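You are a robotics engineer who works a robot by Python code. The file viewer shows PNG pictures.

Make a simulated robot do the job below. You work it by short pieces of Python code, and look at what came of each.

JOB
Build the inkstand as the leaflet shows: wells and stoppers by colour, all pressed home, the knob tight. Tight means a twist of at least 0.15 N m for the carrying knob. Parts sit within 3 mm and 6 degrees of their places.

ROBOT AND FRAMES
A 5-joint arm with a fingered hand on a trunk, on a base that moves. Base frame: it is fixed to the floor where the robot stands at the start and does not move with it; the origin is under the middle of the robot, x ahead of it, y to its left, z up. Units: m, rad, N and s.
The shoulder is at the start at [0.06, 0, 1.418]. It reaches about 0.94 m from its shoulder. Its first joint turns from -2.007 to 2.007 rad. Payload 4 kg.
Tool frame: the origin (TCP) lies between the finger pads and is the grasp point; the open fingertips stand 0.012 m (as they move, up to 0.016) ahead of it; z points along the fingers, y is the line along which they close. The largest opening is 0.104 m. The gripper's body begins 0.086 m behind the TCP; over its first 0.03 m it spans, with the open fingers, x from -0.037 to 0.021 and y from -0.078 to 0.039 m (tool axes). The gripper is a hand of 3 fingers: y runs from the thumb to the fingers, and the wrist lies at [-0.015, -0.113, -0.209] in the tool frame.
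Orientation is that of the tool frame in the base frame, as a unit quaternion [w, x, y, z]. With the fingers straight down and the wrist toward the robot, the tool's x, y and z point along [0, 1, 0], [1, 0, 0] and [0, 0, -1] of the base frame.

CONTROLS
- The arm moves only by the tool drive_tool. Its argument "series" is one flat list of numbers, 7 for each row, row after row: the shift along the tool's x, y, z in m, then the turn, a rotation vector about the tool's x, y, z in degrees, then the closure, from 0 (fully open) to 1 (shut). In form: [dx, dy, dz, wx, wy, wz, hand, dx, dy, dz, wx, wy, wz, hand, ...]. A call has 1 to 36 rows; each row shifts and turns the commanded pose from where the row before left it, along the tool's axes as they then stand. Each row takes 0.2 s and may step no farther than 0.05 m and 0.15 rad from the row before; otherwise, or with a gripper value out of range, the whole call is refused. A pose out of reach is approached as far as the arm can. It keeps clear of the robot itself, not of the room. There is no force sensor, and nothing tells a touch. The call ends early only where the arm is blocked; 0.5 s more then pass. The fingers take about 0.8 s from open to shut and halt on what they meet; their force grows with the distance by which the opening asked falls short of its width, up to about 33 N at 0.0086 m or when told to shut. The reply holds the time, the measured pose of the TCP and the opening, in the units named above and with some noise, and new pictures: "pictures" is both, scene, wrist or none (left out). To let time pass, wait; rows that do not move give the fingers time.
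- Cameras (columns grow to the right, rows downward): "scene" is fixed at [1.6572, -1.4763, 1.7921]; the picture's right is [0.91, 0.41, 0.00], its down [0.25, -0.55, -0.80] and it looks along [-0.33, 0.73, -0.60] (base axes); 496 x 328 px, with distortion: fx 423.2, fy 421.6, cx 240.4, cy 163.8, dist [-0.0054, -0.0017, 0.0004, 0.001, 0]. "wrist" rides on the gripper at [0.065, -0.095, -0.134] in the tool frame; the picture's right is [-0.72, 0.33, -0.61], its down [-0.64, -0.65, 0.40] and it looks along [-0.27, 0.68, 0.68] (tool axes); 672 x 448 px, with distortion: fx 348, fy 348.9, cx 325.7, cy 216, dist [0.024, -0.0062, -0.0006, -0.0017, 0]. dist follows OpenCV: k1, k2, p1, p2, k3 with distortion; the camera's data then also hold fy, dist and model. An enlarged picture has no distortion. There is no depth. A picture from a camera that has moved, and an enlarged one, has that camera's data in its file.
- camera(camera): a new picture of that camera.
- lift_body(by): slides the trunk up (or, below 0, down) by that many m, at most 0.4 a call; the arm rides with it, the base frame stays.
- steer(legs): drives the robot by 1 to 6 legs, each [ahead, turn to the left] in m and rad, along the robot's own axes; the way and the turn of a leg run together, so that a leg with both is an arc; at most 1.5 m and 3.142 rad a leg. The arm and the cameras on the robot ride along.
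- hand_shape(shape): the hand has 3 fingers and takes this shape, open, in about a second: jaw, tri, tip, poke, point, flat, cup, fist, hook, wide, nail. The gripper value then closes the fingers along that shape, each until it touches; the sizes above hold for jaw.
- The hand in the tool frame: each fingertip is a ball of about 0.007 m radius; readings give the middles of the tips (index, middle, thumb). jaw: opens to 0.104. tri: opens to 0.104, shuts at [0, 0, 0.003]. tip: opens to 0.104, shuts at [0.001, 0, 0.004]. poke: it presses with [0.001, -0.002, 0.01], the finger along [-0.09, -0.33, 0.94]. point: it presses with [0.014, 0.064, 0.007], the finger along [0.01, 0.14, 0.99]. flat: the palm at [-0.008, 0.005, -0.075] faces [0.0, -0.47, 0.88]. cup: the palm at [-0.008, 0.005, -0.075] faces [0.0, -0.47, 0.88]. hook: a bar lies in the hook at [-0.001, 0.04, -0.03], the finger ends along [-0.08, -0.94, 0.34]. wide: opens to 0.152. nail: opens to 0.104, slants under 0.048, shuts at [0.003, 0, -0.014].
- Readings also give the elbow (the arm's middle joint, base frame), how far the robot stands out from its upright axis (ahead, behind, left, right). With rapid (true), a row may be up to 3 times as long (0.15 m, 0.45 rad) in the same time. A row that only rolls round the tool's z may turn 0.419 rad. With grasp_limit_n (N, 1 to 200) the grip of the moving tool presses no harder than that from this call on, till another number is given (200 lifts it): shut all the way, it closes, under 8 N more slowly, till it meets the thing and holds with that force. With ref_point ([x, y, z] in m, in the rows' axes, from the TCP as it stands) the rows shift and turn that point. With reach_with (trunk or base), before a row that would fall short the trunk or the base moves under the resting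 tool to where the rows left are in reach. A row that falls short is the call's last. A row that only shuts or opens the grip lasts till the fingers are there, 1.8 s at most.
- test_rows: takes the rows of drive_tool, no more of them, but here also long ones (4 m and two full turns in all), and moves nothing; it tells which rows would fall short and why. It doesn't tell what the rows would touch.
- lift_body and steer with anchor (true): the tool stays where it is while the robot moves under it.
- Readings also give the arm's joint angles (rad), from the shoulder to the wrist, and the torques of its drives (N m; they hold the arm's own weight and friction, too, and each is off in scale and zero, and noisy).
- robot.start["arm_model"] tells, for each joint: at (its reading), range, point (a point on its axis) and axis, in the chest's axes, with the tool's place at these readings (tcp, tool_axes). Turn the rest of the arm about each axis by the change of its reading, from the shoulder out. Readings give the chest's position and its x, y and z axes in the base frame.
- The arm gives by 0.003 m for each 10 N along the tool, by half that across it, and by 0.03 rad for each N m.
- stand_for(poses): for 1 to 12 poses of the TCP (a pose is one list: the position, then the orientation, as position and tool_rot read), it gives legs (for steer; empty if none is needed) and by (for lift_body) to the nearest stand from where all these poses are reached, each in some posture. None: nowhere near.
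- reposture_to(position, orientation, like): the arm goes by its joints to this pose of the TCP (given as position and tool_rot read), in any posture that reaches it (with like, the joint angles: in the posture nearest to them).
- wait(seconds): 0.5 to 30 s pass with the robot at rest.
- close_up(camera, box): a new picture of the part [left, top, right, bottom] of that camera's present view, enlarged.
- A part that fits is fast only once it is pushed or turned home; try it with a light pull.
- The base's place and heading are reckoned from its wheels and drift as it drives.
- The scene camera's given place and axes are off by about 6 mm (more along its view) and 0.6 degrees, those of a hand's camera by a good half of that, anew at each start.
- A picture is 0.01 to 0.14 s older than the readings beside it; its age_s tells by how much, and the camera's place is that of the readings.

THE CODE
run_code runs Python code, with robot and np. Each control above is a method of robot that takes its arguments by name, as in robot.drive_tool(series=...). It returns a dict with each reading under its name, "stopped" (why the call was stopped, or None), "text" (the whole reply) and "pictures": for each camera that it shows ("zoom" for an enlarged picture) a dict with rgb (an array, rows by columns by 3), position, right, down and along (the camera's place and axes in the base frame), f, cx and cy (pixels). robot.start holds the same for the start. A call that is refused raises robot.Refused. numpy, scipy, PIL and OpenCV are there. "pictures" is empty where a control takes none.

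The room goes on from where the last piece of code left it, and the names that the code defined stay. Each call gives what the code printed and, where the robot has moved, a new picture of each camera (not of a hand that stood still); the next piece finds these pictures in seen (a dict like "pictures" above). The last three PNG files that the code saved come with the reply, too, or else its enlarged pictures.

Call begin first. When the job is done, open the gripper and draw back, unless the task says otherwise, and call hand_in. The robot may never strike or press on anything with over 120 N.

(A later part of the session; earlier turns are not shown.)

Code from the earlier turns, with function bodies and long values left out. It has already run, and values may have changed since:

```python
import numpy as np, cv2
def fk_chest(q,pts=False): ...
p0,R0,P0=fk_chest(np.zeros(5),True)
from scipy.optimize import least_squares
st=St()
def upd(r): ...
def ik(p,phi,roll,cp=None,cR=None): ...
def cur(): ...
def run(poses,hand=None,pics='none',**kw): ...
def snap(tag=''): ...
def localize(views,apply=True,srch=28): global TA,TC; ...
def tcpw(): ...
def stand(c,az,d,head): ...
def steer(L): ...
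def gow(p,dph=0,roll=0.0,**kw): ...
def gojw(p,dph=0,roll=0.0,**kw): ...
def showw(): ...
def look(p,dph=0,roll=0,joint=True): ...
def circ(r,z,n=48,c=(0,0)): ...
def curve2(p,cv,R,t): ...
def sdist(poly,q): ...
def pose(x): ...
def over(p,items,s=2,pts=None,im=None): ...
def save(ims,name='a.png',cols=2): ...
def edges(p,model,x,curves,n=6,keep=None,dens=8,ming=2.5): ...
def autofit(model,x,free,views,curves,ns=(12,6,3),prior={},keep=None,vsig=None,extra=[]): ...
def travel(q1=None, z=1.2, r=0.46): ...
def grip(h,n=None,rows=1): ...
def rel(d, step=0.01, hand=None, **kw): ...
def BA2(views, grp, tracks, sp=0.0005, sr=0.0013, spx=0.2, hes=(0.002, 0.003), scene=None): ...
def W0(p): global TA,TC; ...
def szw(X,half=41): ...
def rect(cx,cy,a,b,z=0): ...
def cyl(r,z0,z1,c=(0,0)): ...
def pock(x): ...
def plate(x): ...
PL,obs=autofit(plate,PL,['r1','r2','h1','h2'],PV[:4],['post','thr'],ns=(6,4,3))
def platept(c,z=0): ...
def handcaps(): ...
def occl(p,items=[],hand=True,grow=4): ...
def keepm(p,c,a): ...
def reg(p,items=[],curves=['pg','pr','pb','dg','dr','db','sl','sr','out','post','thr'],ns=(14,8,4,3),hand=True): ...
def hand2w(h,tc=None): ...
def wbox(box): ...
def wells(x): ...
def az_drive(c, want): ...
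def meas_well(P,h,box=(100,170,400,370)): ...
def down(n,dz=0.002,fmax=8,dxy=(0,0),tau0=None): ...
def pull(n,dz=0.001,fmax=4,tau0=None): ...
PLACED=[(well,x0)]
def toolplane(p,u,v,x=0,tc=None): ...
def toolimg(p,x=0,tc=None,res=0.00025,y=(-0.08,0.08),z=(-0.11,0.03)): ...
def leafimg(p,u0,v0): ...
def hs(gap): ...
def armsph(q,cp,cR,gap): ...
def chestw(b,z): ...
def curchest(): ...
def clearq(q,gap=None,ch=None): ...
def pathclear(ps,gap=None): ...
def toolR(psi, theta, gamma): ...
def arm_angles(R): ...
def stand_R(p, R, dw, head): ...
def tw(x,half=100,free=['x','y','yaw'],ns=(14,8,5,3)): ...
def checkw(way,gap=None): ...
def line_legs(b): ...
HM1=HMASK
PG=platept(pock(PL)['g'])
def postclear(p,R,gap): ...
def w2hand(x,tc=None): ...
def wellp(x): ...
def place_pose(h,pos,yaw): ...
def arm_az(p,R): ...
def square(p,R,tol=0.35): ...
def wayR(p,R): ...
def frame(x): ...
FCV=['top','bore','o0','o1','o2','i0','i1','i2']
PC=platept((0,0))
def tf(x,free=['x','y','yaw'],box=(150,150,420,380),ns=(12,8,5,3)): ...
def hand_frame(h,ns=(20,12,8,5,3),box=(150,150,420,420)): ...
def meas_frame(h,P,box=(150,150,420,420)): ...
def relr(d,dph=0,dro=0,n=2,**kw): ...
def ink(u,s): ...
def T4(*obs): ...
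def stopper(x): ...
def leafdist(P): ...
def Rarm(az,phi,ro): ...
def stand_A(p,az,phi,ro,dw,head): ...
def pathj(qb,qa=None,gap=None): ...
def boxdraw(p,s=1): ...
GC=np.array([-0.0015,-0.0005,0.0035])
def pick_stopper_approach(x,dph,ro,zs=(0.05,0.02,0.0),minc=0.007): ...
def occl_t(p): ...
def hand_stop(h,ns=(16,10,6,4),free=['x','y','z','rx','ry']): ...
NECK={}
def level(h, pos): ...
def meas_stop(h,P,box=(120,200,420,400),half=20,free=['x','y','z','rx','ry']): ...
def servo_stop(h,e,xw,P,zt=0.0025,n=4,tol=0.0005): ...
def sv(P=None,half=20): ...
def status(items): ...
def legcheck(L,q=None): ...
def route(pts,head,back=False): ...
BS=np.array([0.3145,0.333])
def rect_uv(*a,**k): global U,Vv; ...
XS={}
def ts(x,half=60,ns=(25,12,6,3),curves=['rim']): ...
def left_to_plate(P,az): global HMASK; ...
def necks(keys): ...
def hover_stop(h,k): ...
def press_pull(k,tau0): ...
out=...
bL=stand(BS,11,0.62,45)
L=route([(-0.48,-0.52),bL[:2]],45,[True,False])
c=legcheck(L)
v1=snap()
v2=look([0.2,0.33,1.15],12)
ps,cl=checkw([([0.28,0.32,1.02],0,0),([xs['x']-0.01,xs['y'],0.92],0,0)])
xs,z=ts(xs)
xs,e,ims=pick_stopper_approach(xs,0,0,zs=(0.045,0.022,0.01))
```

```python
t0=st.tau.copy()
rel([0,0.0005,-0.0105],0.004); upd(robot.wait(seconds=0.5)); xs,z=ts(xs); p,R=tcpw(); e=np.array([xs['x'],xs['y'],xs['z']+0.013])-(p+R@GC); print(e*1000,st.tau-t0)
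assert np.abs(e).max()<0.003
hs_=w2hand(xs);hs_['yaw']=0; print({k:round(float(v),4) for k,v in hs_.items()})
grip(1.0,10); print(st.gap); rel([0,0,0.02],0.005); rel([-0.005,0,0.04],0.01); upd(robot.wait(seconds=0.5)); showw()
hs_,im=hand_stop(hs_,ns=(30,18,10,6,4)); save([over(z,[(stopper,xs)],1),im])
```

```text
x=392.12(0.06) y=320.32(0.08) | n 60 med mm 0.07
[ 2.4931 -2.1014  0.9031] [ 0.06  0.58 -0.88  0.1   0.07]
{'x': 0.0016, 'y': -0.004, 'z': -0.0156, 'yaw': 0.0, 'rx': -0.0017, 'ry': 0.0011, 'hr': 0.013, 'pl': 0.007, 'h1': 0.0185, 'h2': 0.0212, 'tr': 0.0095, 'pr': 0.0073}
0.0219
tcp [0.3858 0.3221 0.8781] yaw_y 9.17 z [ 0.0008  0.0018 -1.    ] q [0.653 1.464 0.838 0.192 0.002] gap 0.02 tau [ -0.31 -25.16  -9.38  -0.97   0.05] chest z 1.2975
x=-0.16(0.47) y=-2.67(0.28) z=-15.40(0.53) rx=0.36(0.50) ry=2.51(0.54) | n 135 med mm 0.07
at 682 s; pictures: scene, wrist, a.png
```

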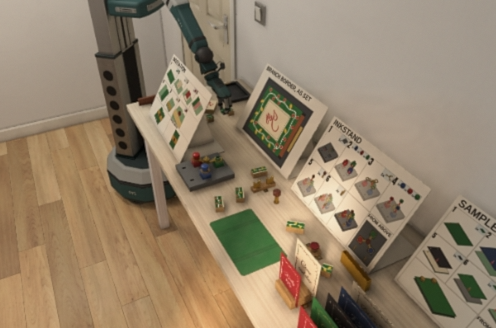

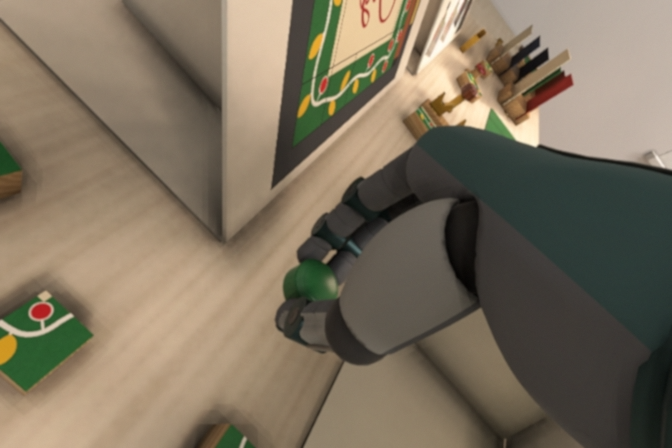

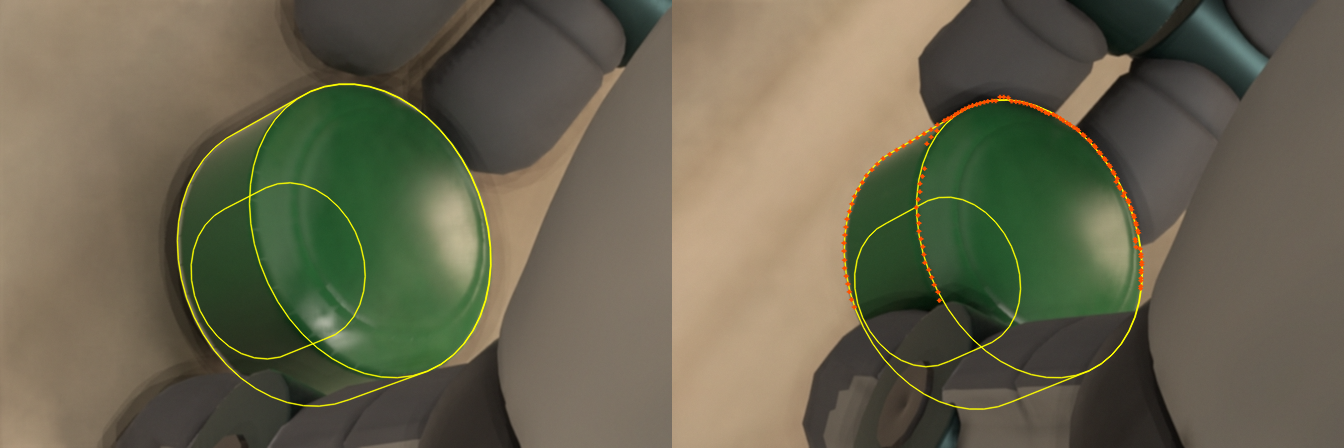

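```python
left_to_plate(PG,104); showw()
```

```text
clear [0.0463 0.084 ]
[[0, 0.6170483370753468], [-0.6710032183002053, 0], [0, -1.328865462458922], [1.2433621598327884, 0], [0, 0.24382585656711298]] (array([0.121, 0.455]), array([ 0.7565, -0.3894,  0.3491]))
base now [-0.4911 -0.5257] 81.8
base now [ 0.734  -0.4272] 18.6
loc n 311 d [-15.4  11.4  11.8] med 0.18 inl 0.93
loc n 296 d [-0.   0.   0.1] med 0.17 inl 0.98
loc n 313 d [ 0. -0.  0.] med 0.17 inl 0.93
tcp [0.7301 0.0376 1.0775] yaw_y 96.37 z [ 0.0073 -0.0889 -0.996 ] q [-1.374  0.756  2.185 -0.356  0.003] gap 0.0215 tau [ -0.27 -16.81  -4.26  -0.85   0.04] chest z 1.4162
at 715 s; pictures: scene, wrist
```

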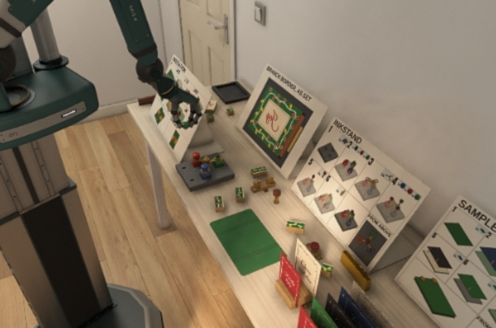

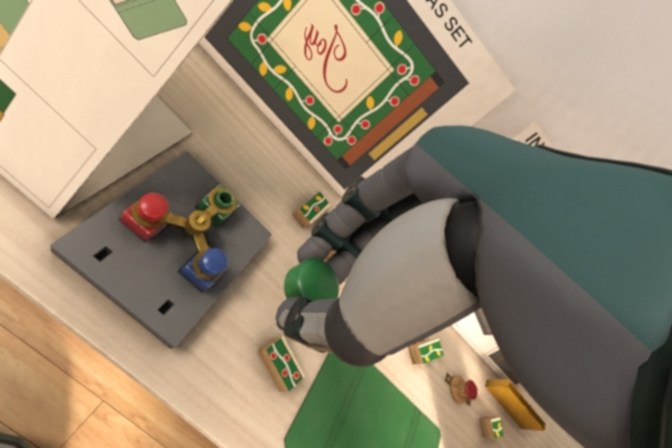

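```python
ps,cl=checkw([([0.72,0.11,0.96],0,0)]); assert cl[0]>0.02; run(ps); upd(robot.wait(seconds=0.5)); showw()
necks('g'); hs_,im=hand_stop(hs_); wy,R=level(hs_,NECK['g']+[0,0,0.0]); print(wy)
checkw([wy])
```

```text
clear [0.1292 0.145 ]
tcp [0.7187 0.1077 0.9612] yaw_y 96.75 z [ 0.0019  0.0007 -1.    ] q [-1.379  1.166  1.817 -0.487 -0.002] gap 0.0215 tau [  0.36 -20.58  -3.9   -1.04   0.1 ] chest z 1.415
  reg off [-2.5  0.2 -0.1] 149
  reg off [ 0.8 -0.2  1.7] 103
x=662.64(0.11) y=171.14(0.17) | n 26 med mm 0.15
g [-0.0994  0.2923 35.3   ]
x=0.88(0.67) y=-3.24(0.32) z=-15.13(0.73) rx=-0.87(0.48) ry=2.24(0.81) | n 105 med mm 0.05
(array([0.6599, 0.1691, 0.8754]), np.float64(-2.244068175232652), np.float64(0.024097638168369382))
clear [0.0743 0.0609]
at 717 s; pictures: scene, wrist, 1076_zoom.png, 1077_zoom.png, 1078_zoom.png
```

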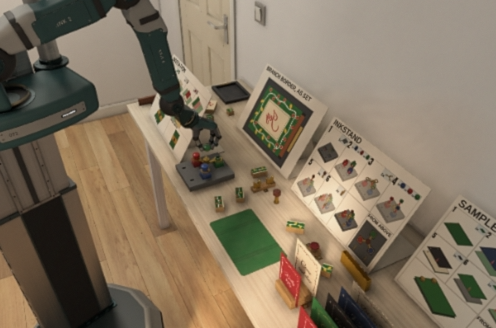

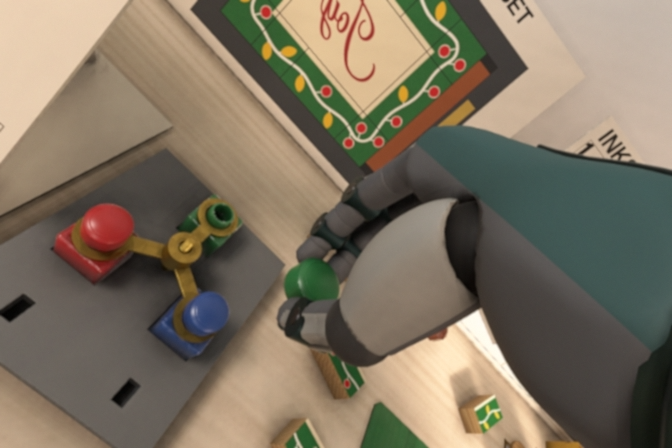

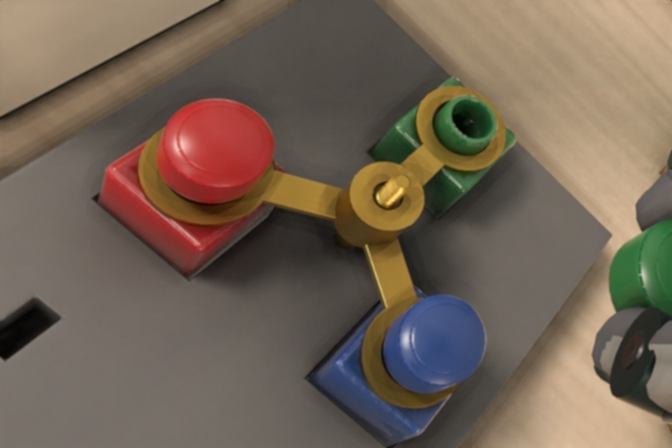

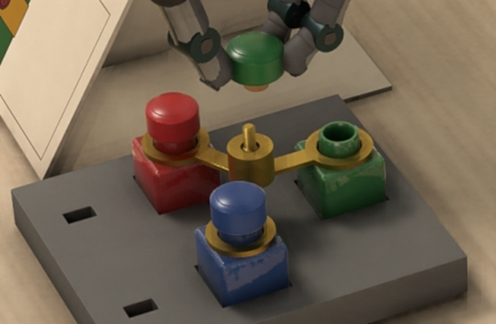

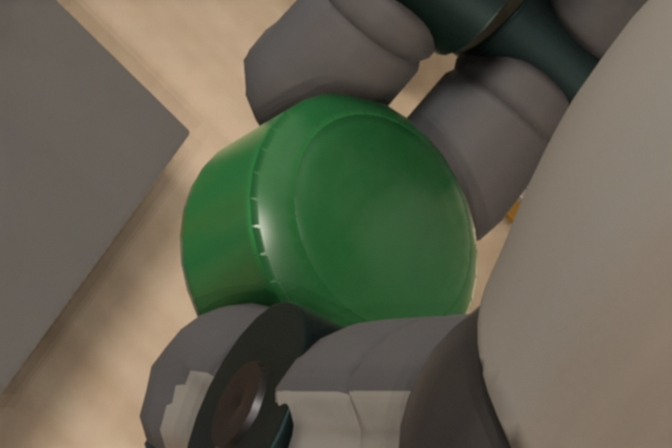

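```python
for dz in (0.012,0,-0.007):
    wy,R=level(hs_,NECK['g']+[0,0,dz]); print(dz,postclear(wy[0],R,0.021),postclear(wy[0],R,0.031))
hs_,xw,e=hover_stop(hs_,'g')
hs_,xw,e=servo_stop(hs_,e,xw,NECK['g'],zt=0.003)
```

```text
0.012 0.014762244101407718 0.010635255915394963
0 0.008807576220192959 0.004459671649247172
-0.007 0.005149292144303142 0.001215413980735396
(array([0.6599, 0.1691, 0.8874]), np.float64(-2.244068175232652), np.float64(0.024097638168369382))
clear [0.0711 0.0729]
tcp [0.6589 0.1705 0.8881] yaw_y 100.60 z [-0.0208  0.0347 -0.9992] q [-1.463  1.447  1.389 -0.379  0.023] gap 0.0207 tau [  0.42 -22.75  -5.18  -1.07   0.03] chest z 1.415
x=-0.30(0.58) y=-2.63(0.31) z=-14.20(0.64) rx=-0.92(0.52) ry=3.45(0.60) | n 120 med mm 0.07
  reg off [ 2.5  2.3 -4.5] 79
  reg off [ 0.9 -0.2  1.4] 80
wrist only [1.1  2.34 9.09] tilt [-1.2 -0.3]
x=663.51(0.14) y=171.74(0.17) z=870.37(0.15) rx=-1.46(0.42) ry=-0.47(0.50) | n 135 med mm 0.08
REL mm [ 0.87  0.6  10.12]
x=-0.70(0.59) y=-2.42(0.31) z=-13.73(0.66) rx=-0.72(0.52) ry=3.81(0.58) | n 120 med mm 0.08
  reg off [ 1.6  2.2 -4.1] 78
  reg off [ 0.9 -0.2  1.4] 77
wrist only [-0.52  1.08  1.42] tilt [-1.  0.]
x=663.02(0.13) y=172.56(0.17) z=861.73(0.14) rx=-0.48(0.42) ry=-0.48(0.49) | n 130 med mm 0.09
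REL mm [0.39 1.43 1.49]
x=-0.80(0.56) y=-2.36(0.30) z=-13.65(0.63) rx=-0.65(0.52) ry=3.88(0.58) | n 128 med mm 0.08
  reg off [ 1.5  1.7 -4. ] 76
  reg off [ 0.9 -0.2  1.4] 78
wrist only [-0.55 -0.87  3.67] tilt [-1.1  0.1]
x=661.20(0.12) y=167.53(0.12) z=868.10(0.10) rx=-2.39(0.35) ry=0.84(0.42) | n 153 med mm 0.12
REL mm [-1.44 -3.61  7.86]
x=-0.79(0.55) y=-2.37(0.30) z=-13.44(0.62) rx=0.09(0.53) ry=3.78(0.55) | n 132 med mm 0.08
  reg off [ 1.8  1.9 -3.1] 81
  reg off [ 1.  -0.2  1.5] 78
wrist only [1.75 3.89 0.53] tilt [-1.1  0.7]
x=663.76(0.14) y=175.40(0.17) z=859.28(0.15) rx=-0.36(0.43) ry=0.24(0.53) | n 134 med mm 0.1
REL mm [ 1.12  4.26 -0.97]
x=-0.85(0.54) y=-2.35(0.30) z=-13.38(0.61) rx=0.00(0.52) ry=3.83(0.55) | n 135 med mm 0.08
  reg off [ 1.9  1.5 -3.7] 70
  reg off [ 0.9 -0.2  1.4] 78
wrist only [ 0.42 -1.98  3.9 ] tilt [-1.1  0.7]
x=661.81(0.12) y=167.55(0.12) z=867.52(0.10) rx=-2.54(0.34) ry=0.92(0.40) | n 159 med mm 0.11
REL mm [-0.82 -3.59  7.27]
at 724 s; pictures: scene, wrist, a.png
```

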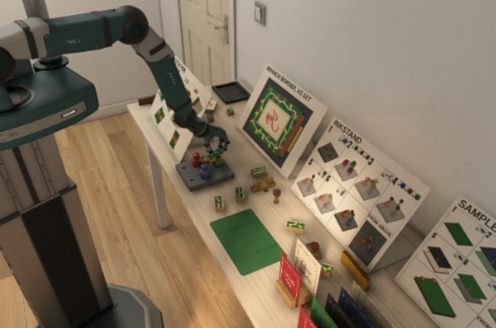

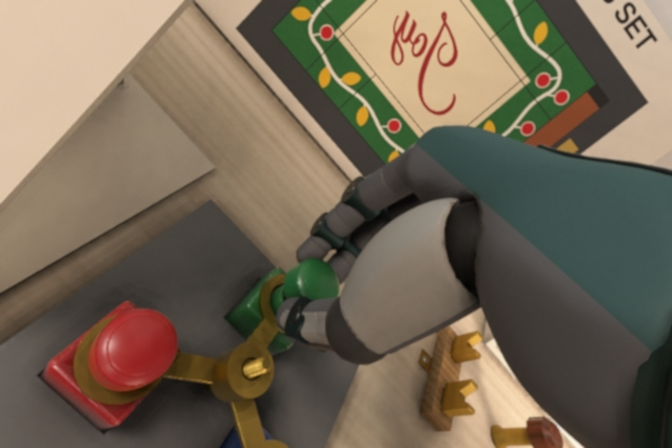

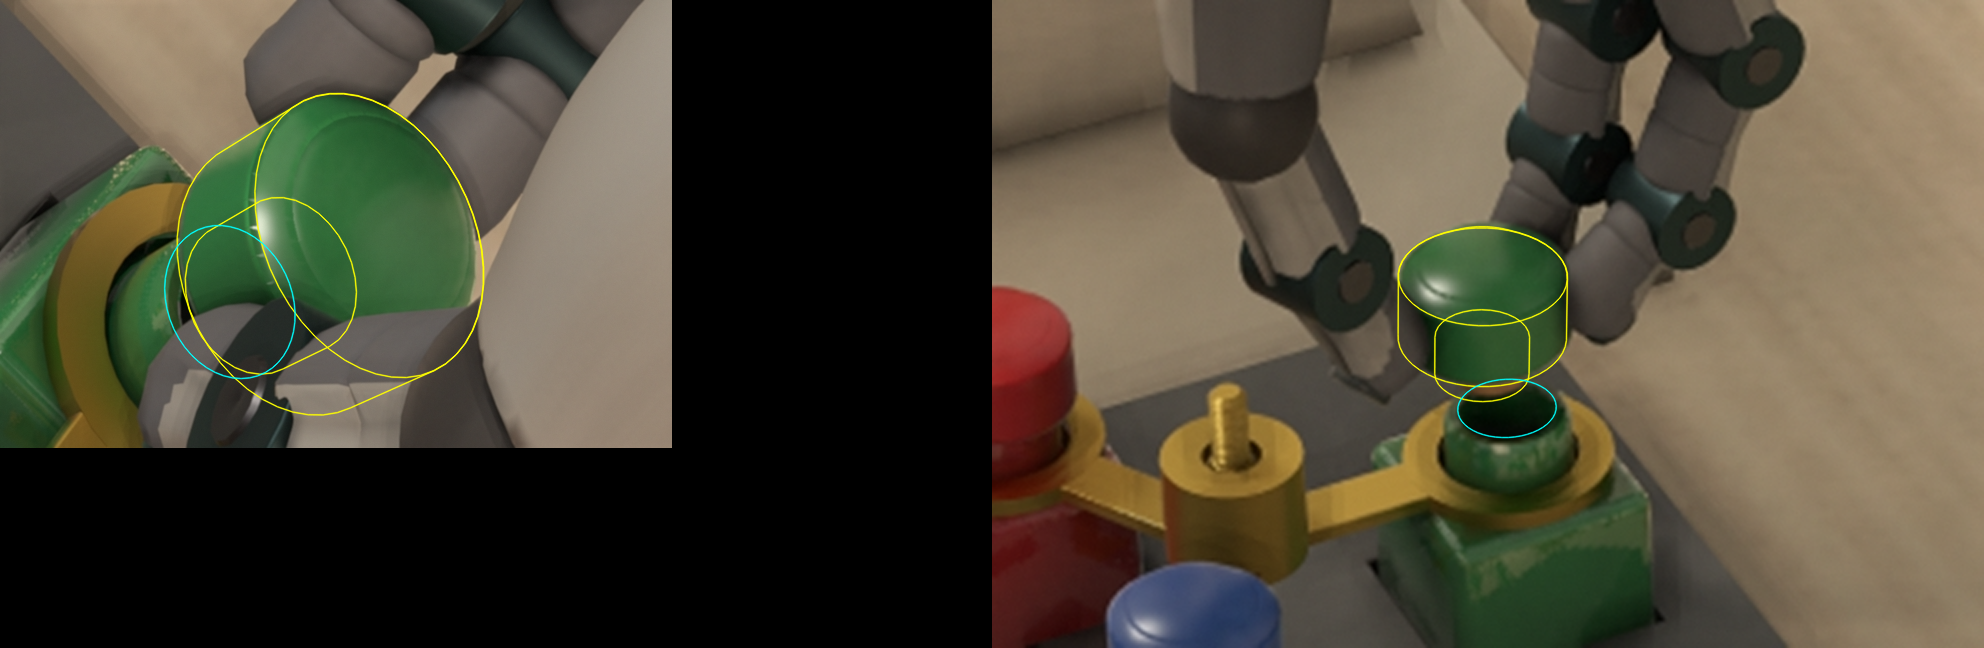

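```python
def meas2(h,P,xw0,p0,box=(120,200,420,400),half=20):
    h,_=hand_stop(h,ns=(12,6,4)); xw=dict(xw0); d=tcpw()[0]-p0; xw.update(x=xw['x']+d[0],y=xw['y']+d[1],z=xw['z']+d[2])
    vw=reg(wbox(box),[(stopper,xw)]); v0=reg(szw(PC+[0,0,0.03],38),[(stopper,xw)])
    vz=wbox((250,240,376,324)); vz['off']=vw['off']; vz['m']=occl_t(vz)
    vsn=szw(P+[0,0,0.012],half); vsn['off']=v0['off']; vsn['ns']=0.8; vsn['sig']=0.15
    print('guess',((np.array([xw['x'],xw['y'],xw['z']])-P)*1000).round(2))
    xw,obs=autofit(stopper,xw,['x','y','z','rx','ry'],[vz,vsn],['rim','head'],ns=(25,14,8,5,3),keep=keepm,prior=dict(rx=0.03,ry=0.03))
    e=np.array([xw['x'],xw['y'],xw['z']])-P; print('REL mm',(e*1000).round(2))
    nk=(lambda x:dict(bore=('c',circ(0.00765,0))),dict(x=P[0],y=P[1],z=P[2],yaw=0,rx=0,ry=0))
    save([over(vz,[(stopper,xw),nk],1),over(vsn,[(stopper,xw),nk],2)]); return h,xw,e
p0=tcpw()[0]
relr([0.0007,0.003,-0.003],0,0); upd(robot.wait(seconds=0.5)); print((tcpw()[0]-p0)*1000)
hs_,xw,e=meas2(hs_,NECK['g'],xw,p0); p0=tcpw()[0]
```

```text
Traceback (most recent call last):
  File "code131", line 12, in <module>
    relr([0.0007,0.003,-0.003],0,0); upd(robot.wait(seconds=0.5)); print((tcpw()[0]-p0)*1000)
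    ~~~~^^^^^^^^^^^^^^^^^^^^^^^^^^^
  File "code88", line 4, in relr
    P=[fk(ik(p+d*i/n,ph+np.radians(dph)*i/n,ro+np.radians(dro)*i/n)) for i in range(n+1)]
       ~~^^^^^^^^^^^^^^^^^^^^^^^^^^^^^^^^^^^^^^^^^^^^^^^^^^^^^^^^^^^
  File "code8", line 21, in fk
    p,R=fk_chest(q); return cp+cR@p,cR@R
        ~~~~~~~~^^^
  File "code7", line 13, in fk_chest
    Ri=Rot.from_rotvec(JA[i]*(q[i]-q_at[i])).as_matrix()
                              ~^^^
TypeError: 'NoneType' object is not subscriptable
at 724 s; pictures: none, as the robot has not moved
```

```python
print(cur(),st.q,st.p,st.cp)
```

```text
(array([ 1.0122, -0.3056,  0.8813]), np.float64(2.447), np.float64(0.024)) [-1.464  1.468  1.379 -0.4    0.024] [ 1.0122 -0.3056  0.8813] [ 0.7381 -0.8532  1.415 ]
at 724 s; pictures: none, as the robot has not moved
```

```python
pw0=p0.copy()
_p,_R,_P=fk_chest(np.zeros(5),True); print(np.abs(_P-P0).max()); p0=_p
print(ik(*cur()),st.q)
import types,dis
G=globals(); used=set()
def walk(co):
    for ins in dis.get_instructions(co):
        if ins.opname=='LOAD_GLOBAL': used.add(ins.argval)
    for c_ in co.co_consts:
        if isinstance(c_,types.CodeType): walk(c_)
for k_,v_ in list(G.items()):
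    if isinstance(v_,types.FunctionType) and v_.__code__.co_filename.startswith('code'): walk(v_.__code__)
print(sorted(u for u in used if u in G and not isinstance(G[u],(types.FunctionType,types.ModuleType))))
print(sorted(k_ for k_,v_ in G.items() if isinstance(v_,types.FunctionType)))
```

```text
0.0
[-1.4624  1.4674  1.3781 -0.3984  0.024 ] [-1.464  1.468  1.379 -0.4    0.024]
['BOX', 'CAMP', 'CAMR', 'ConvexHull', 'FCV', 'FL', 'GC', 'HE', 'HM3', 'HMASK', 'HS', 'JA', 'JI', 'JP', 'JR', 'LEAF', 'LM', 'NECK', 'P0', 'PB', 'PC', 'PG', 'PHI0', 'PL', 'PLACED', 'PR', 'R0', 'RA', 'R_at', 'Rot', 'SCF', 'SCW', 'SHE', 'SPH', 'ST', 'TA', 'TA0', 'TC', 'TC0', 'U', 'VIEWS', 'Vv', 'WELL', 'WR', 'ZT', 'ex', 'lil_matrix', 'p0', 'p_at', 'q_at', 'robot', 'st', 'used']
['BA', 'BA2', 'R2q', 'Rarm', 'Ry', 'Rz', 'T', 'T4', 'TT', 'W0', 'Wv', '_ld', '_rect_uv', 'addlm', 'adj', 'approx_derivative', 'arm_angles', 'arm_az', 'armsph', 'autofit', 'az_drive', 'azim', 'basew', 'boxdraw', 'camR', 'checkw', 'chestw', 'circ', 'clear', 'clearq', 'cur', 'curchest', 'curve2', 'cyl', 'dirv', 'dot', 'down', 'edges', 'f', 'fit', 'fix', 'fk', 'fk_chest', 'frame', 'from_uv', 'go', 'goj', 'gojw', 'goq', 'gow', 'grip', 'group_columns', 'hand2w', 'hand_frame', 'hand_stop', 'hand_well', 'handcaps', 'handz', 'hover_stop', 'hs', 'ik', 'inhand', 'ink', 'inlim', 'keepm', 'leafdist', 'leafimg', 'least_squares', 'left_to_plate', 'legcheck', 'legs_to', 'level', 'line_legs', 'localize', 'look', 'lookz', 'match', 'meas2', 'meas_frame', 'meas_stop', 'meas_well', 'mkrows', 'necks', 'occl', 'occl_t', 'onz', 'over', 'patch', 'pathclear', 'pathj', 'pick_stopper_approach', 'pj', 'place_pose', 'plan', 'planj', 'plate', 'platept', 'pock', 'pose', 'postclear', 'press_pull', 'proj', 'pull', 'q2R', 'ray', 'rbox', 'rect', 'rect_uv', 'rectify',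 'reg', 'rel', 'relr', 'route', 'run', 'save', 'sdist', 'servo_stop', 'sfix', 'sheet', 'show', 'showw', 'snap', 'sq', 'square', 'stand', 'stand_A', 'stand_R', 'status', 'steer', 'stopper', 'sv', 'sz', 'szw', 'tcpw', 'tf', 'to_uv', 'toolR', 'toolimg', 'toolplane', 'toolview', 'topview', 'track', 'track_well', 'travel', 'tri', 'ts', 'tw', 'undist', 'up', 'upd', 'v_', 'w2hand', 'walk', 'wayR', 'wbox', 'well', 'wellp', 'wells', 'wrap', 'wz', 'wzw', 'zoom']
at 724 s; pictures: none, as the robot has not moved
```

```python
relr([0.0007,0.003,-0.003],0,0); upd(robot.wait(seconds=0.5)); print((tcpw()[0]-pw0)*1000)
hs_,xw,e=meas2(hs_,NECK['g'],xw,pw0); pw0=tcpw()[0]
```

```text
[ 0.955   5.3608 -2.8   ]
x=-1.28(0.60) y=-2.09(0.32) z=-12.99(0.68) rx=-0.29(0.53) ry=4.26(0.58) | n 118 med mm 0.06
  reg off [ 0.5 -0.6 -0.4] 50
  reg off [ 1.  -0.2  1.5] 78
guess [0.13 1.78 4.47]
x=662.87(0.11) y=170.95(0.12) z=864.50(0.09) rx=-1.23(0.35) ry=0.65(0.42) | n 164 med mm 0.08
REL mm [ 0.24 -0.18  4.25]
at 726 s; pictures: scene, wrist, a.png
```

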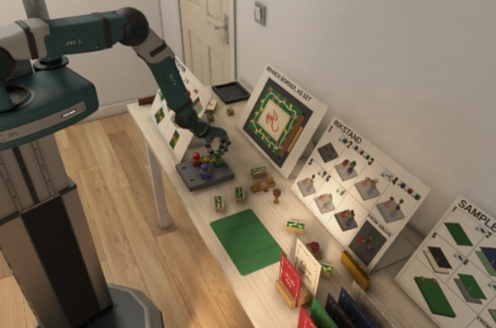

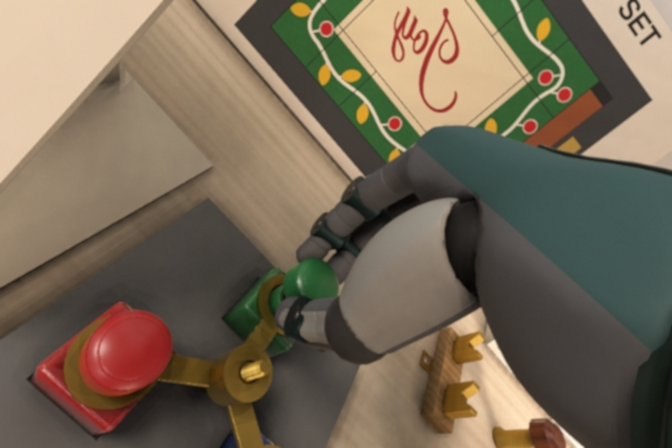

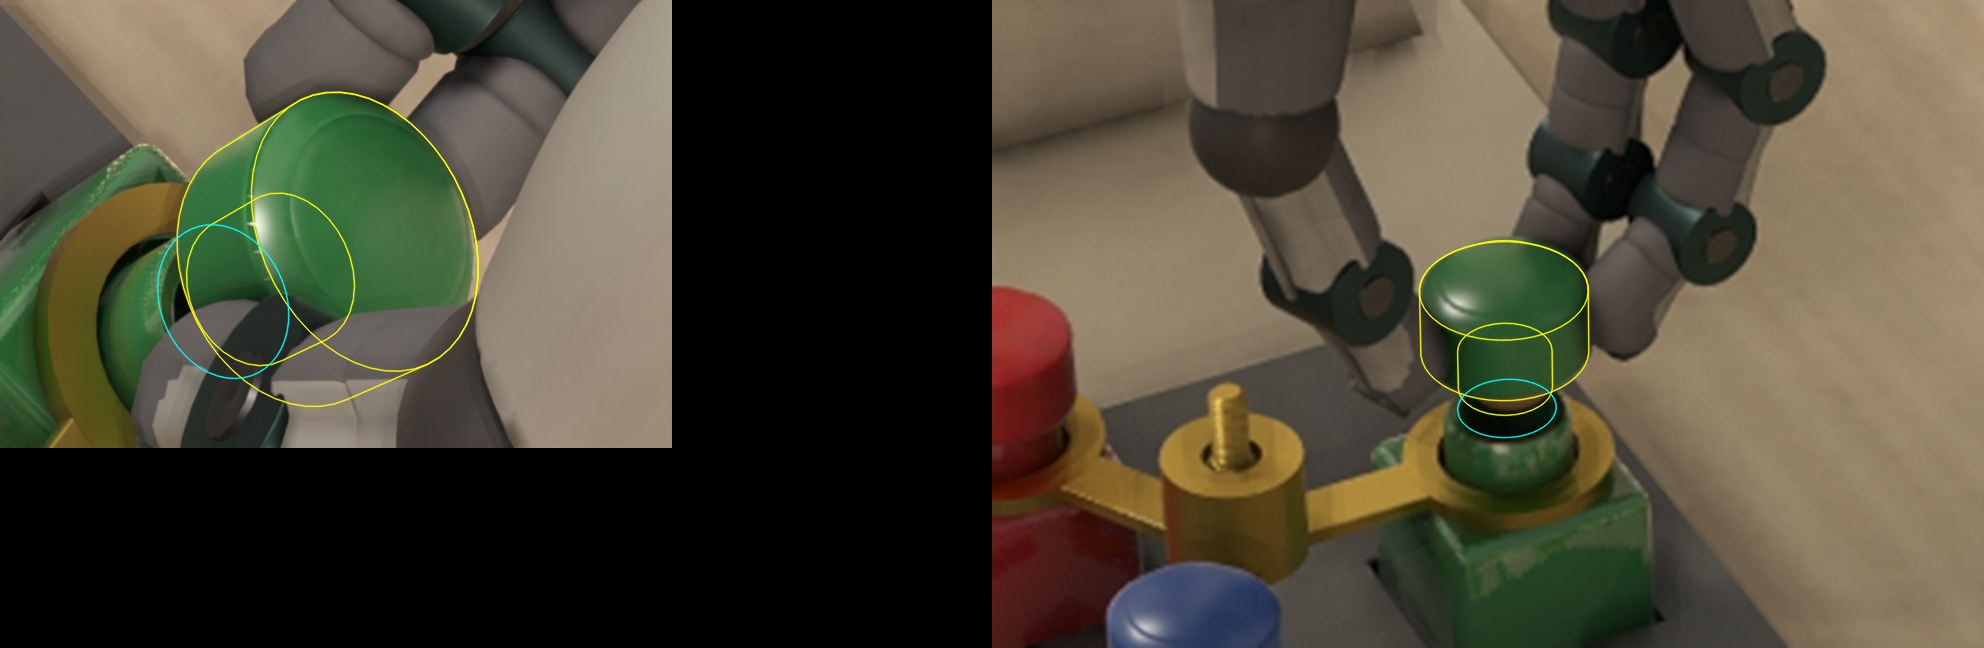

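```python
tau0=down(11,0.0015,fmax=4); upd(robot.wait(seconds=0.5))
hs_,xw,e=meas2(hs_,NECK['g'],xw,pw0); pw0=tcpw()[0]
```

```text
cmd -1.5 got -2.2 F 0.4 tcp [659.8 172.6 876.3] dtau [-0.05  0.24 -0.64  0.03  0.  ] gap 0.0207
cmd -3.0 got -1.7 F 0.0 tcp [659.9 170.9 876.8] dtau [-0.48  0.01  0.18  0.11  0.02] gap 0.0207
cmd -4.5 got -2.1 F 4.3 tcp [659.9 171.2 876.4] dtau [-0.47  2.6   0.2   0.46 -0.01] gap 0.0207
x=-0.96(0.58) y=-1.95(0.32) z=-12.87(0.65) rx=1.19(0.52) ry=4.01(0.55) | n 132 med mm 0.07
  reg off [ 1.9  0.4 -0.3] 52
  reg off [ 0.9 -0.2  1.4] 77
guess [ 0.14 -1.82  2.15]
x=662.56(0.11) y=171.21(0.11) z=862.15(0.08) rx=-1.10(0.34) ry=1.87(0.42) | n 166 med mm 0.09
REL mm [-0.08  0.08  1.91]
at 728 s; pictures: scene, wrist, a.png
```

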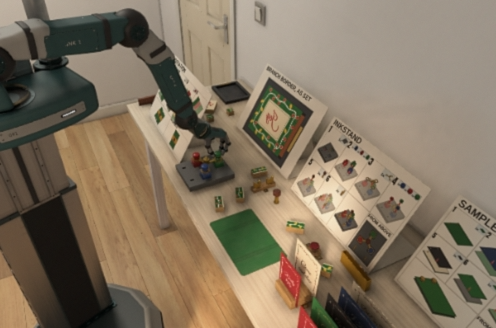

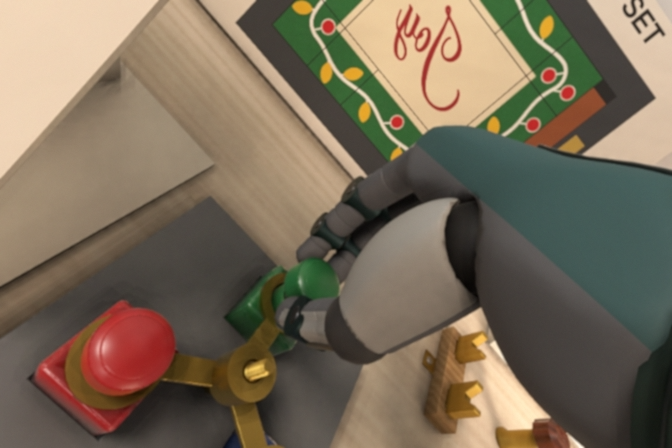

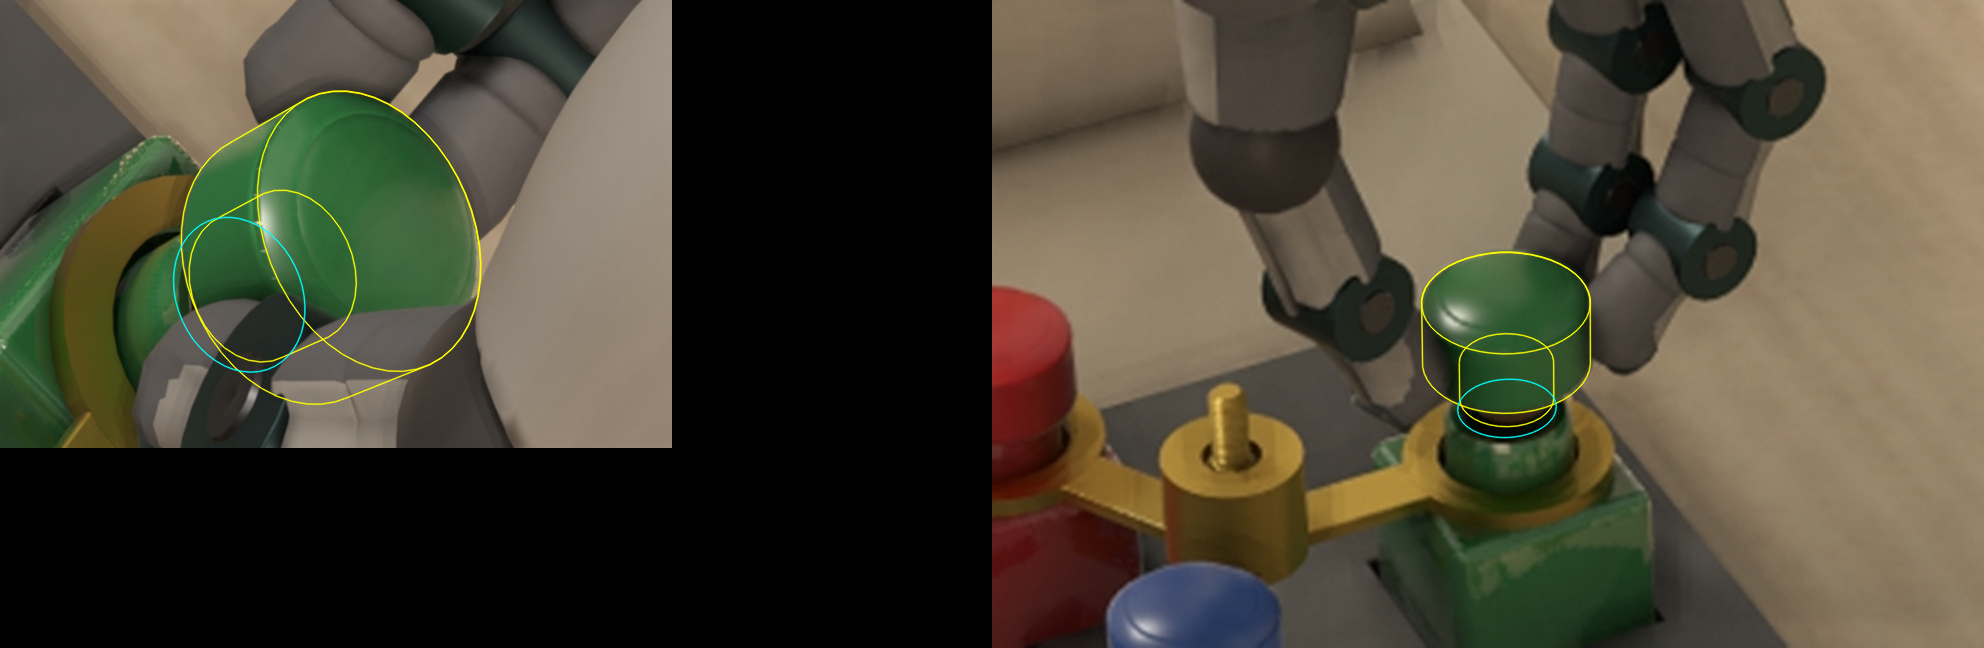

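```python
a=szw(NECK['g']+[0,0,0.005],12); b_=wbox((215,255,330,350)); c_=szw(PC+[0,0.03,0.09],60)
print(st.tau-tau0, st.tips)
```

```text
[-0.52  2.56  0.62  0.47 -0.05] [[ 0.0061  0.0147  0.0037]
 [-0.0113  0.0154  0.0032]
 [-0.0004 -0.0177  0.003 ]]
at 728 s; pictures: 1134_zoom.png, 1135_zoom.png, 1136_zoom.png
```

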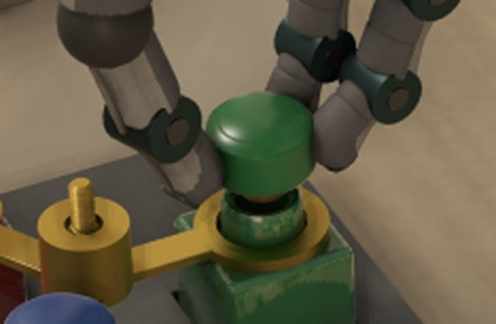

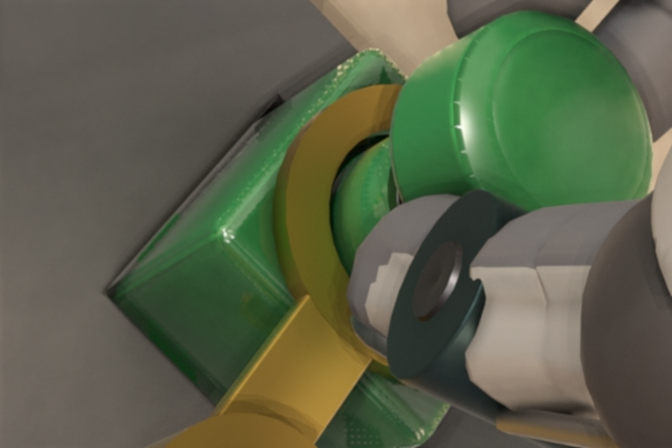

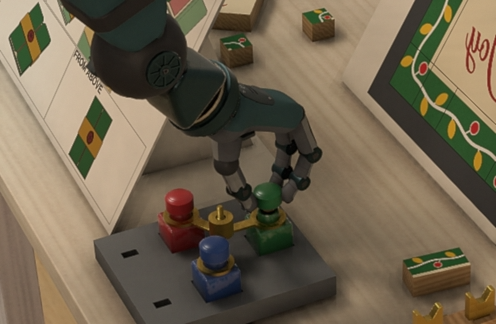

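```python
dS=NECK['g']-a['position']; dS/=np.linalg.norm(dS); print(dS)
et=e-dS*e[2]/dS[2]; print(et*1000)
print(FCV)
save([over(b_,[PLACED[2],PLACED[3],(stopper,xw)],1)])
```

```text
[-0.7448  0.3089 -0.5914]
[-2.4804  1.0743  0.    ]
['top', 'bore', 'o0', 'o1', 'o2', 'i0', 'i1', 'i2']
at 728 s; pictures: a.png
```

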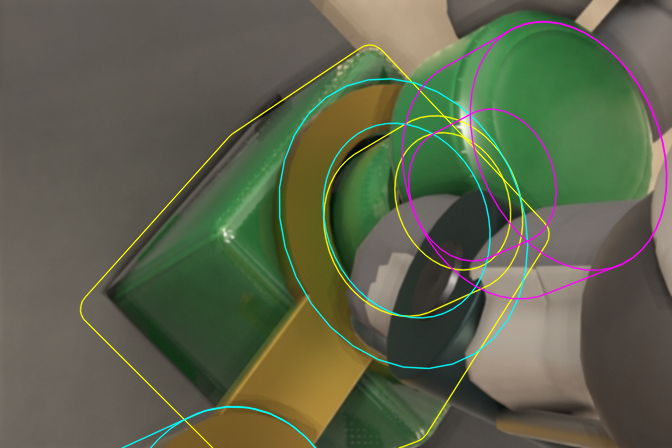

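```python
def regm(p,specs,ns=(12,7,4,3),sig=0.003,verbose=True):
    # specs: (model,x,curves,occluders)
    p.setdefault('off',np.zeros(3)); o0=p['off'].copy()
    for n in ns:
        OB=[]
        for model,x,cv,oc in specs:
            p['m']=occl(p,oc,True,3); R,t=pose(x); M=model(x)
            for _,c,px in edges(p,model,x,cv,max(2,int(round(n*p.get('ns',1)))),lambda c,a:keepm(p,c,a)): OB.append((M[c],R,t,px))
        def ff(v):
            p['off']=v.copy(); r=np.concatenate([sdist(curve2(p,cv,R,t),px)*np.linalg.norm(t-p['position'])/p['f']*1000/0.15 for cv,R,t,px in OB]); ff.r=r
            return np.r_[0.5*r/(1+(r/1.5)**2)**0.3,(v-o0)/sig]
        s=least_squares(ff,p['off'],x_scale=0.001,max_nfev=30); ff(s.x)
    p['m']=occl(p,[],True,0)
    if verbose: print('  regm off',(p['off']*1000).round(1),'n',len(ff.r),'med',(np.median(np.abs(ff.r))*0.15).round(2))
    return p
PCV=['pg','pr','pb','dg','dr','db','sl','sr','out','post','thr']
def specs(held=[],post=True):
    stp=[it for it in PLACED if it[0] is stopper]; fr=[it for it in PLACED if it[0] is frame][-1]
    S=[(plate,PL,[c for c in PCV if c not in('post','thr')],held+PLACED),(frame,fr[1],['top','o0','o1','o2'],held+stp)]
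    if post: S.append((plate,PL,['thr'],held))
    return S+[(m,x,['rim'],held) for m,x in stp]
print([(m.__name__,np.round([x['x'],x['y'],x['z']],4)) for m,x in PLACED])
PLACED[3]=out[0]
def meas3(P,xw0,pprev,box=(40,230,400,448),half=20):
    xw=dict(xw0); d=tcpw()[0]-pprev; xw.update(x=xw['x']+d[0],y=xw['y']+d[1],z=xw['z']+d[2])
    vw=regm(wbox(box),specs([(stopper,xw)])); v0=regm(szw(PC+[0,0,0.03],30),specs([(stopper,xw)]))
    vz=wbox((250,240,376,324)); vz['off']=vw['off']; vz['m']=occl_t(vz)
    vsn=szw(P+[0,0,0.012],half); vsn['off']=v0['off']; vsn['ns']=0.8; vsn['sig']=0.15
    xw,obs=autofit(stopper,xw,['x','y','z','rx','ry'],[vz,vsn],['rim','head'],ns=(25,14,8,5,3),keep=keepm,prior=dict(rx=0.03,ry=0.03))
    e=np.array([xw['x'],xw['y'],xw['z']])-P; print('REL mm',(e*1000).round(2))
    nk=(lambda x:dict(bore=('c',circ(0.00765,0))),dict(x=P[0],y=P[1],z=P[2],yaw=0,rx=0,ry=0))
    save([over(vw,[PLACED[3],PLACED[4],(plate,PL)],1),over(vz,[(stopper,xw),nk],1),over(vsn,[(stopper,xw),nk],1)]); return xw,e
xw,e=meas3(NECK['g'],xw,pw0)
```

```text
[('well', array([0.7028, 0.102 , 0.8129])), ('well', array([0.6235, 0.1019, 0.8129])), ('well', array([0.6626, 0.1711, 0.8129])), ('frame', array([0.6626, 0.1251, 0.852 ])), ('stopper', array([0.6231, 0.1007, 0.8533])), ('stopper', array([0.7023, 0.1014, 0.853 ]))]
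  regm off [-0.5  0.1 -0.2] n 239 med 0.27
  regm off [ 0.9 -0.2  1.8] n 180 med 0.11
x=660.59(0.11) y=172.27(0.11) z=860.95(0.08) rx=-0.28(0.38) ry=1.38(0.41) | n 170 med mm 0.09
REL mm [-2.05  1.13  0.7 ]
at 728 s; pictures: a.png
```

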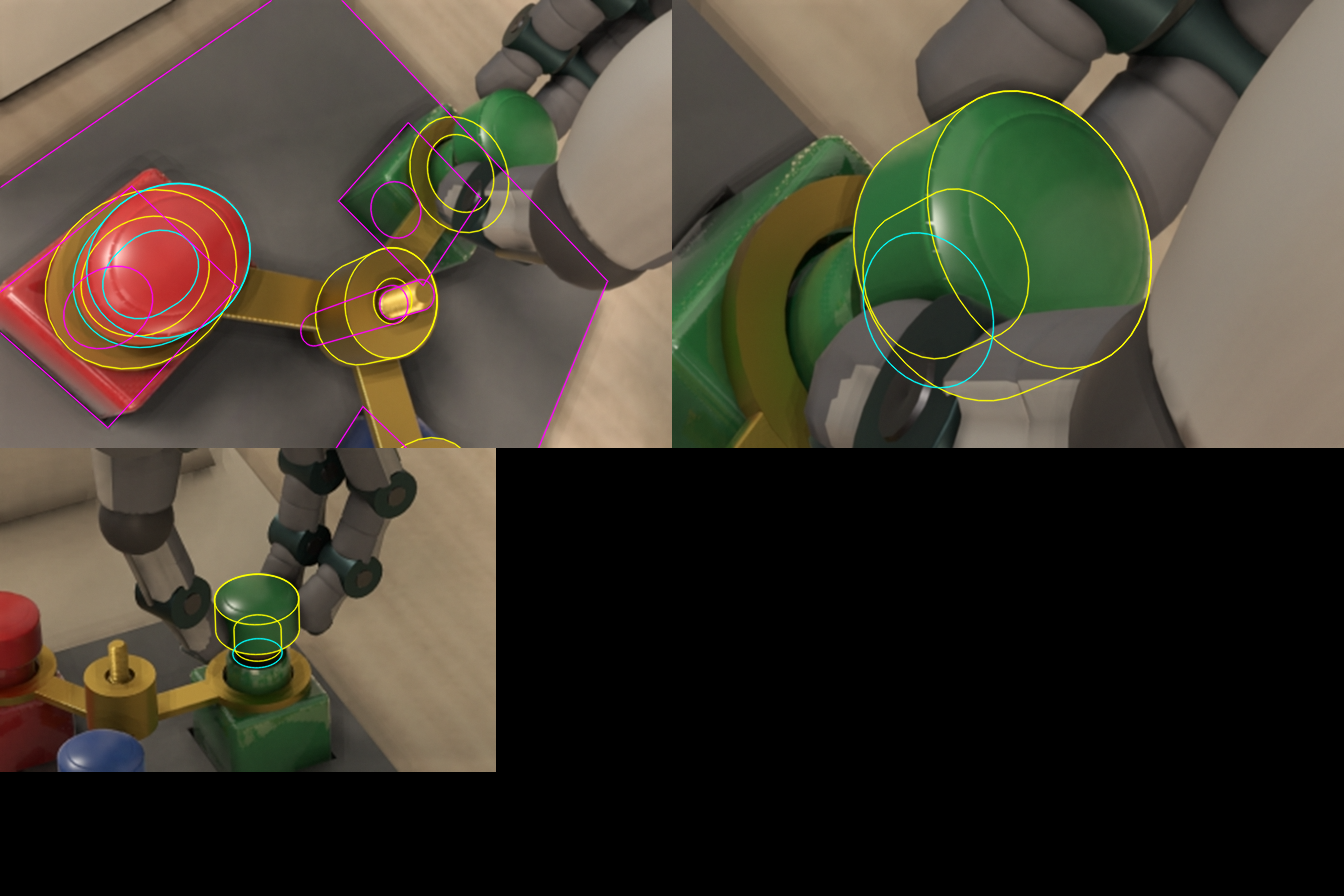

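```python
rel([0,0,0.004]); relr([0.0022,-0.0008,0],0,0); upd(robot.wait(seconds=0.5))
xw,e=meas3(NECK['g'],xw,pw0); pw0=tcpw()[0]; print(pw0,st.tau)
```

```text
regm off [ 0.1 -0.3 -1.9] n 242 med 0.32
  regm off [ 0.8 -0.2  1.8] n 180 med 0.11
x=663.07(0.11) y=171.04(0.12) z=862.60(0.08) rx=-0.51(0.35) ry=0.87(0.42) | n 162 med mm 0.11
REL mm [ 0.44 -0.09  2.35]
[0.6623 0.1711 0.879 ] [  0.21 -22.25  -5.21  -1.     0.02]
at 729 s; pictures: scene, wrist, a.png
```

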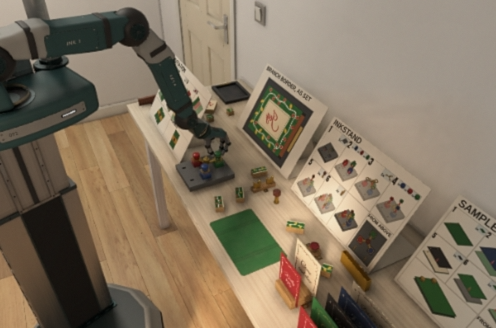

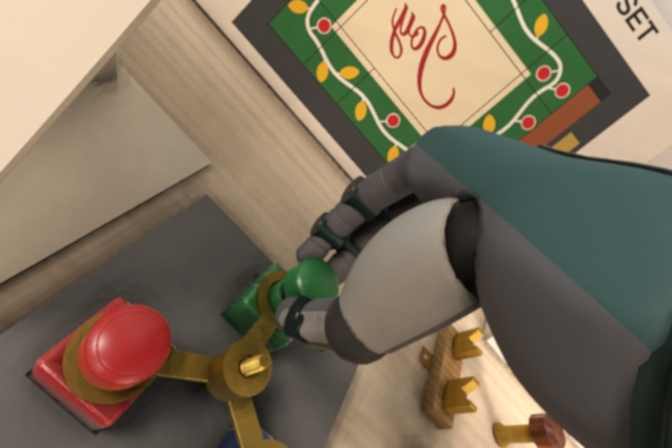

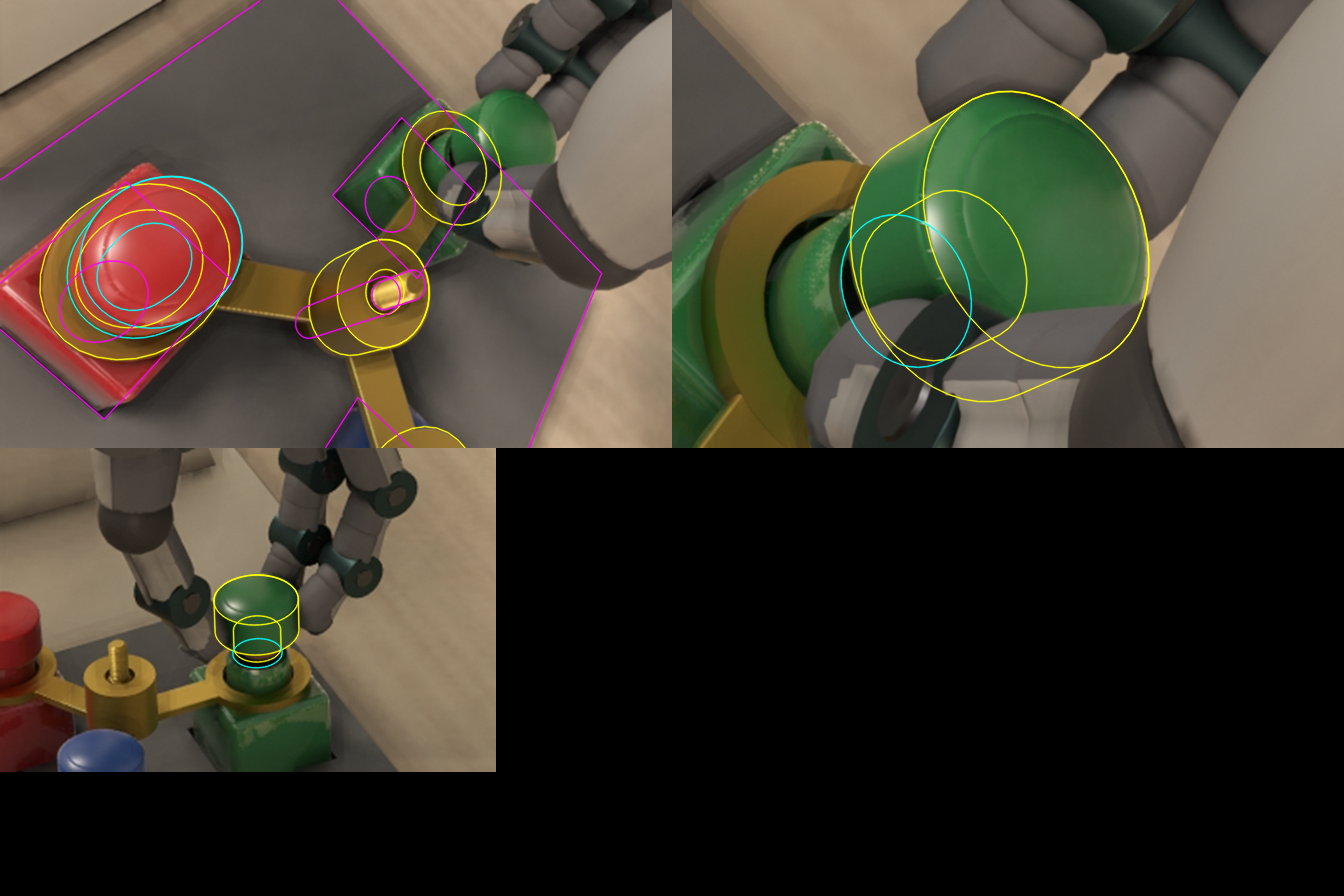

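```python
tau0=down(10,0.0015,fmax=4.5,tau0=tau0); upd(robot.wait(seconds=0.5))
xw,e=meas3(NECK['g'],xw,pw0); pw0=tcpw()[0]
```

```text
cmd -1.5 got -2.8 F 0.7 tcp [662.6 170.8 876.2] dtau [ 0.1   0.44 -0.44  0.    0.01] gap 0.0207
cmd -3.0 got -3.8 F 0.9 tcp [664.  169.7 875.2] dtau [ 0.1   0.54  0.1  -0.08 -0.02] gap 0.0207
cmd -4.5 got -5.3 F 0.6 tcp [662.7 171.5 873.7] dtau [ 0.64  0.35  0.41 -0.14 -0.06] gap 0.0207
cmd -6.0 got -7.2 F 0.9 tcp [663.1 170.6 871.8] dtau [ 0.04  0.56 -1.32 -0.19 -0.03] gap 0.0207
cmd -7.5 got -9.6 F -0.4 tcp [662.6 170.9 869.4] dtau [ 0.16 -0.24 -0.08  0.01 -0.04] gap 0.0207
cmd -9.0 got -10.8 F -0.2 tcp [662.2 171.2 868.2] dtau [-0.22 -0.13  0.   -0.02  0.05] gap 0.0207
cmd -10.5 got -11.1 F 0.4 tcp [660.6 170.3 867.9] dtau [ 0.24  0.27 -0.18  0.16 -0.06] gap 0.0207
cmd -12.0 got -11.6 F 2.8 tcp [660.6 170.5 867.4] dtau [ 0.06  1.71 -0.21  0.27 -0.05] gap 0.0207
cmd -13.5 got -11.4 F 4.0 tcp [660.4 170.9 867.6] dtau [ 0.28  2.45 -0.56  0.31 -0.05] gap 0.0207
cmd -15.0 got -11.9 F 7.6 tcp [660.7 170.7 867.1] dtau [-0.14  4.59  1.34  0.97 -0.03] gap 0.0208
  regm off [-1.  -0.6  0.3] n 225 med 0.25
  regm off [ 1.  -0.2  1.9] n 169 med 0.1
x=662.37(0.10) y=170.00(0.13) z=854.23(0.10) rx=-2.05(0.33) ry=1.59(0.37) | n 167 med mm 0.08
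REL mm [-0.27 -1.13 -6.02]
at 735 s; pictures: scene, wrist, a.png
```

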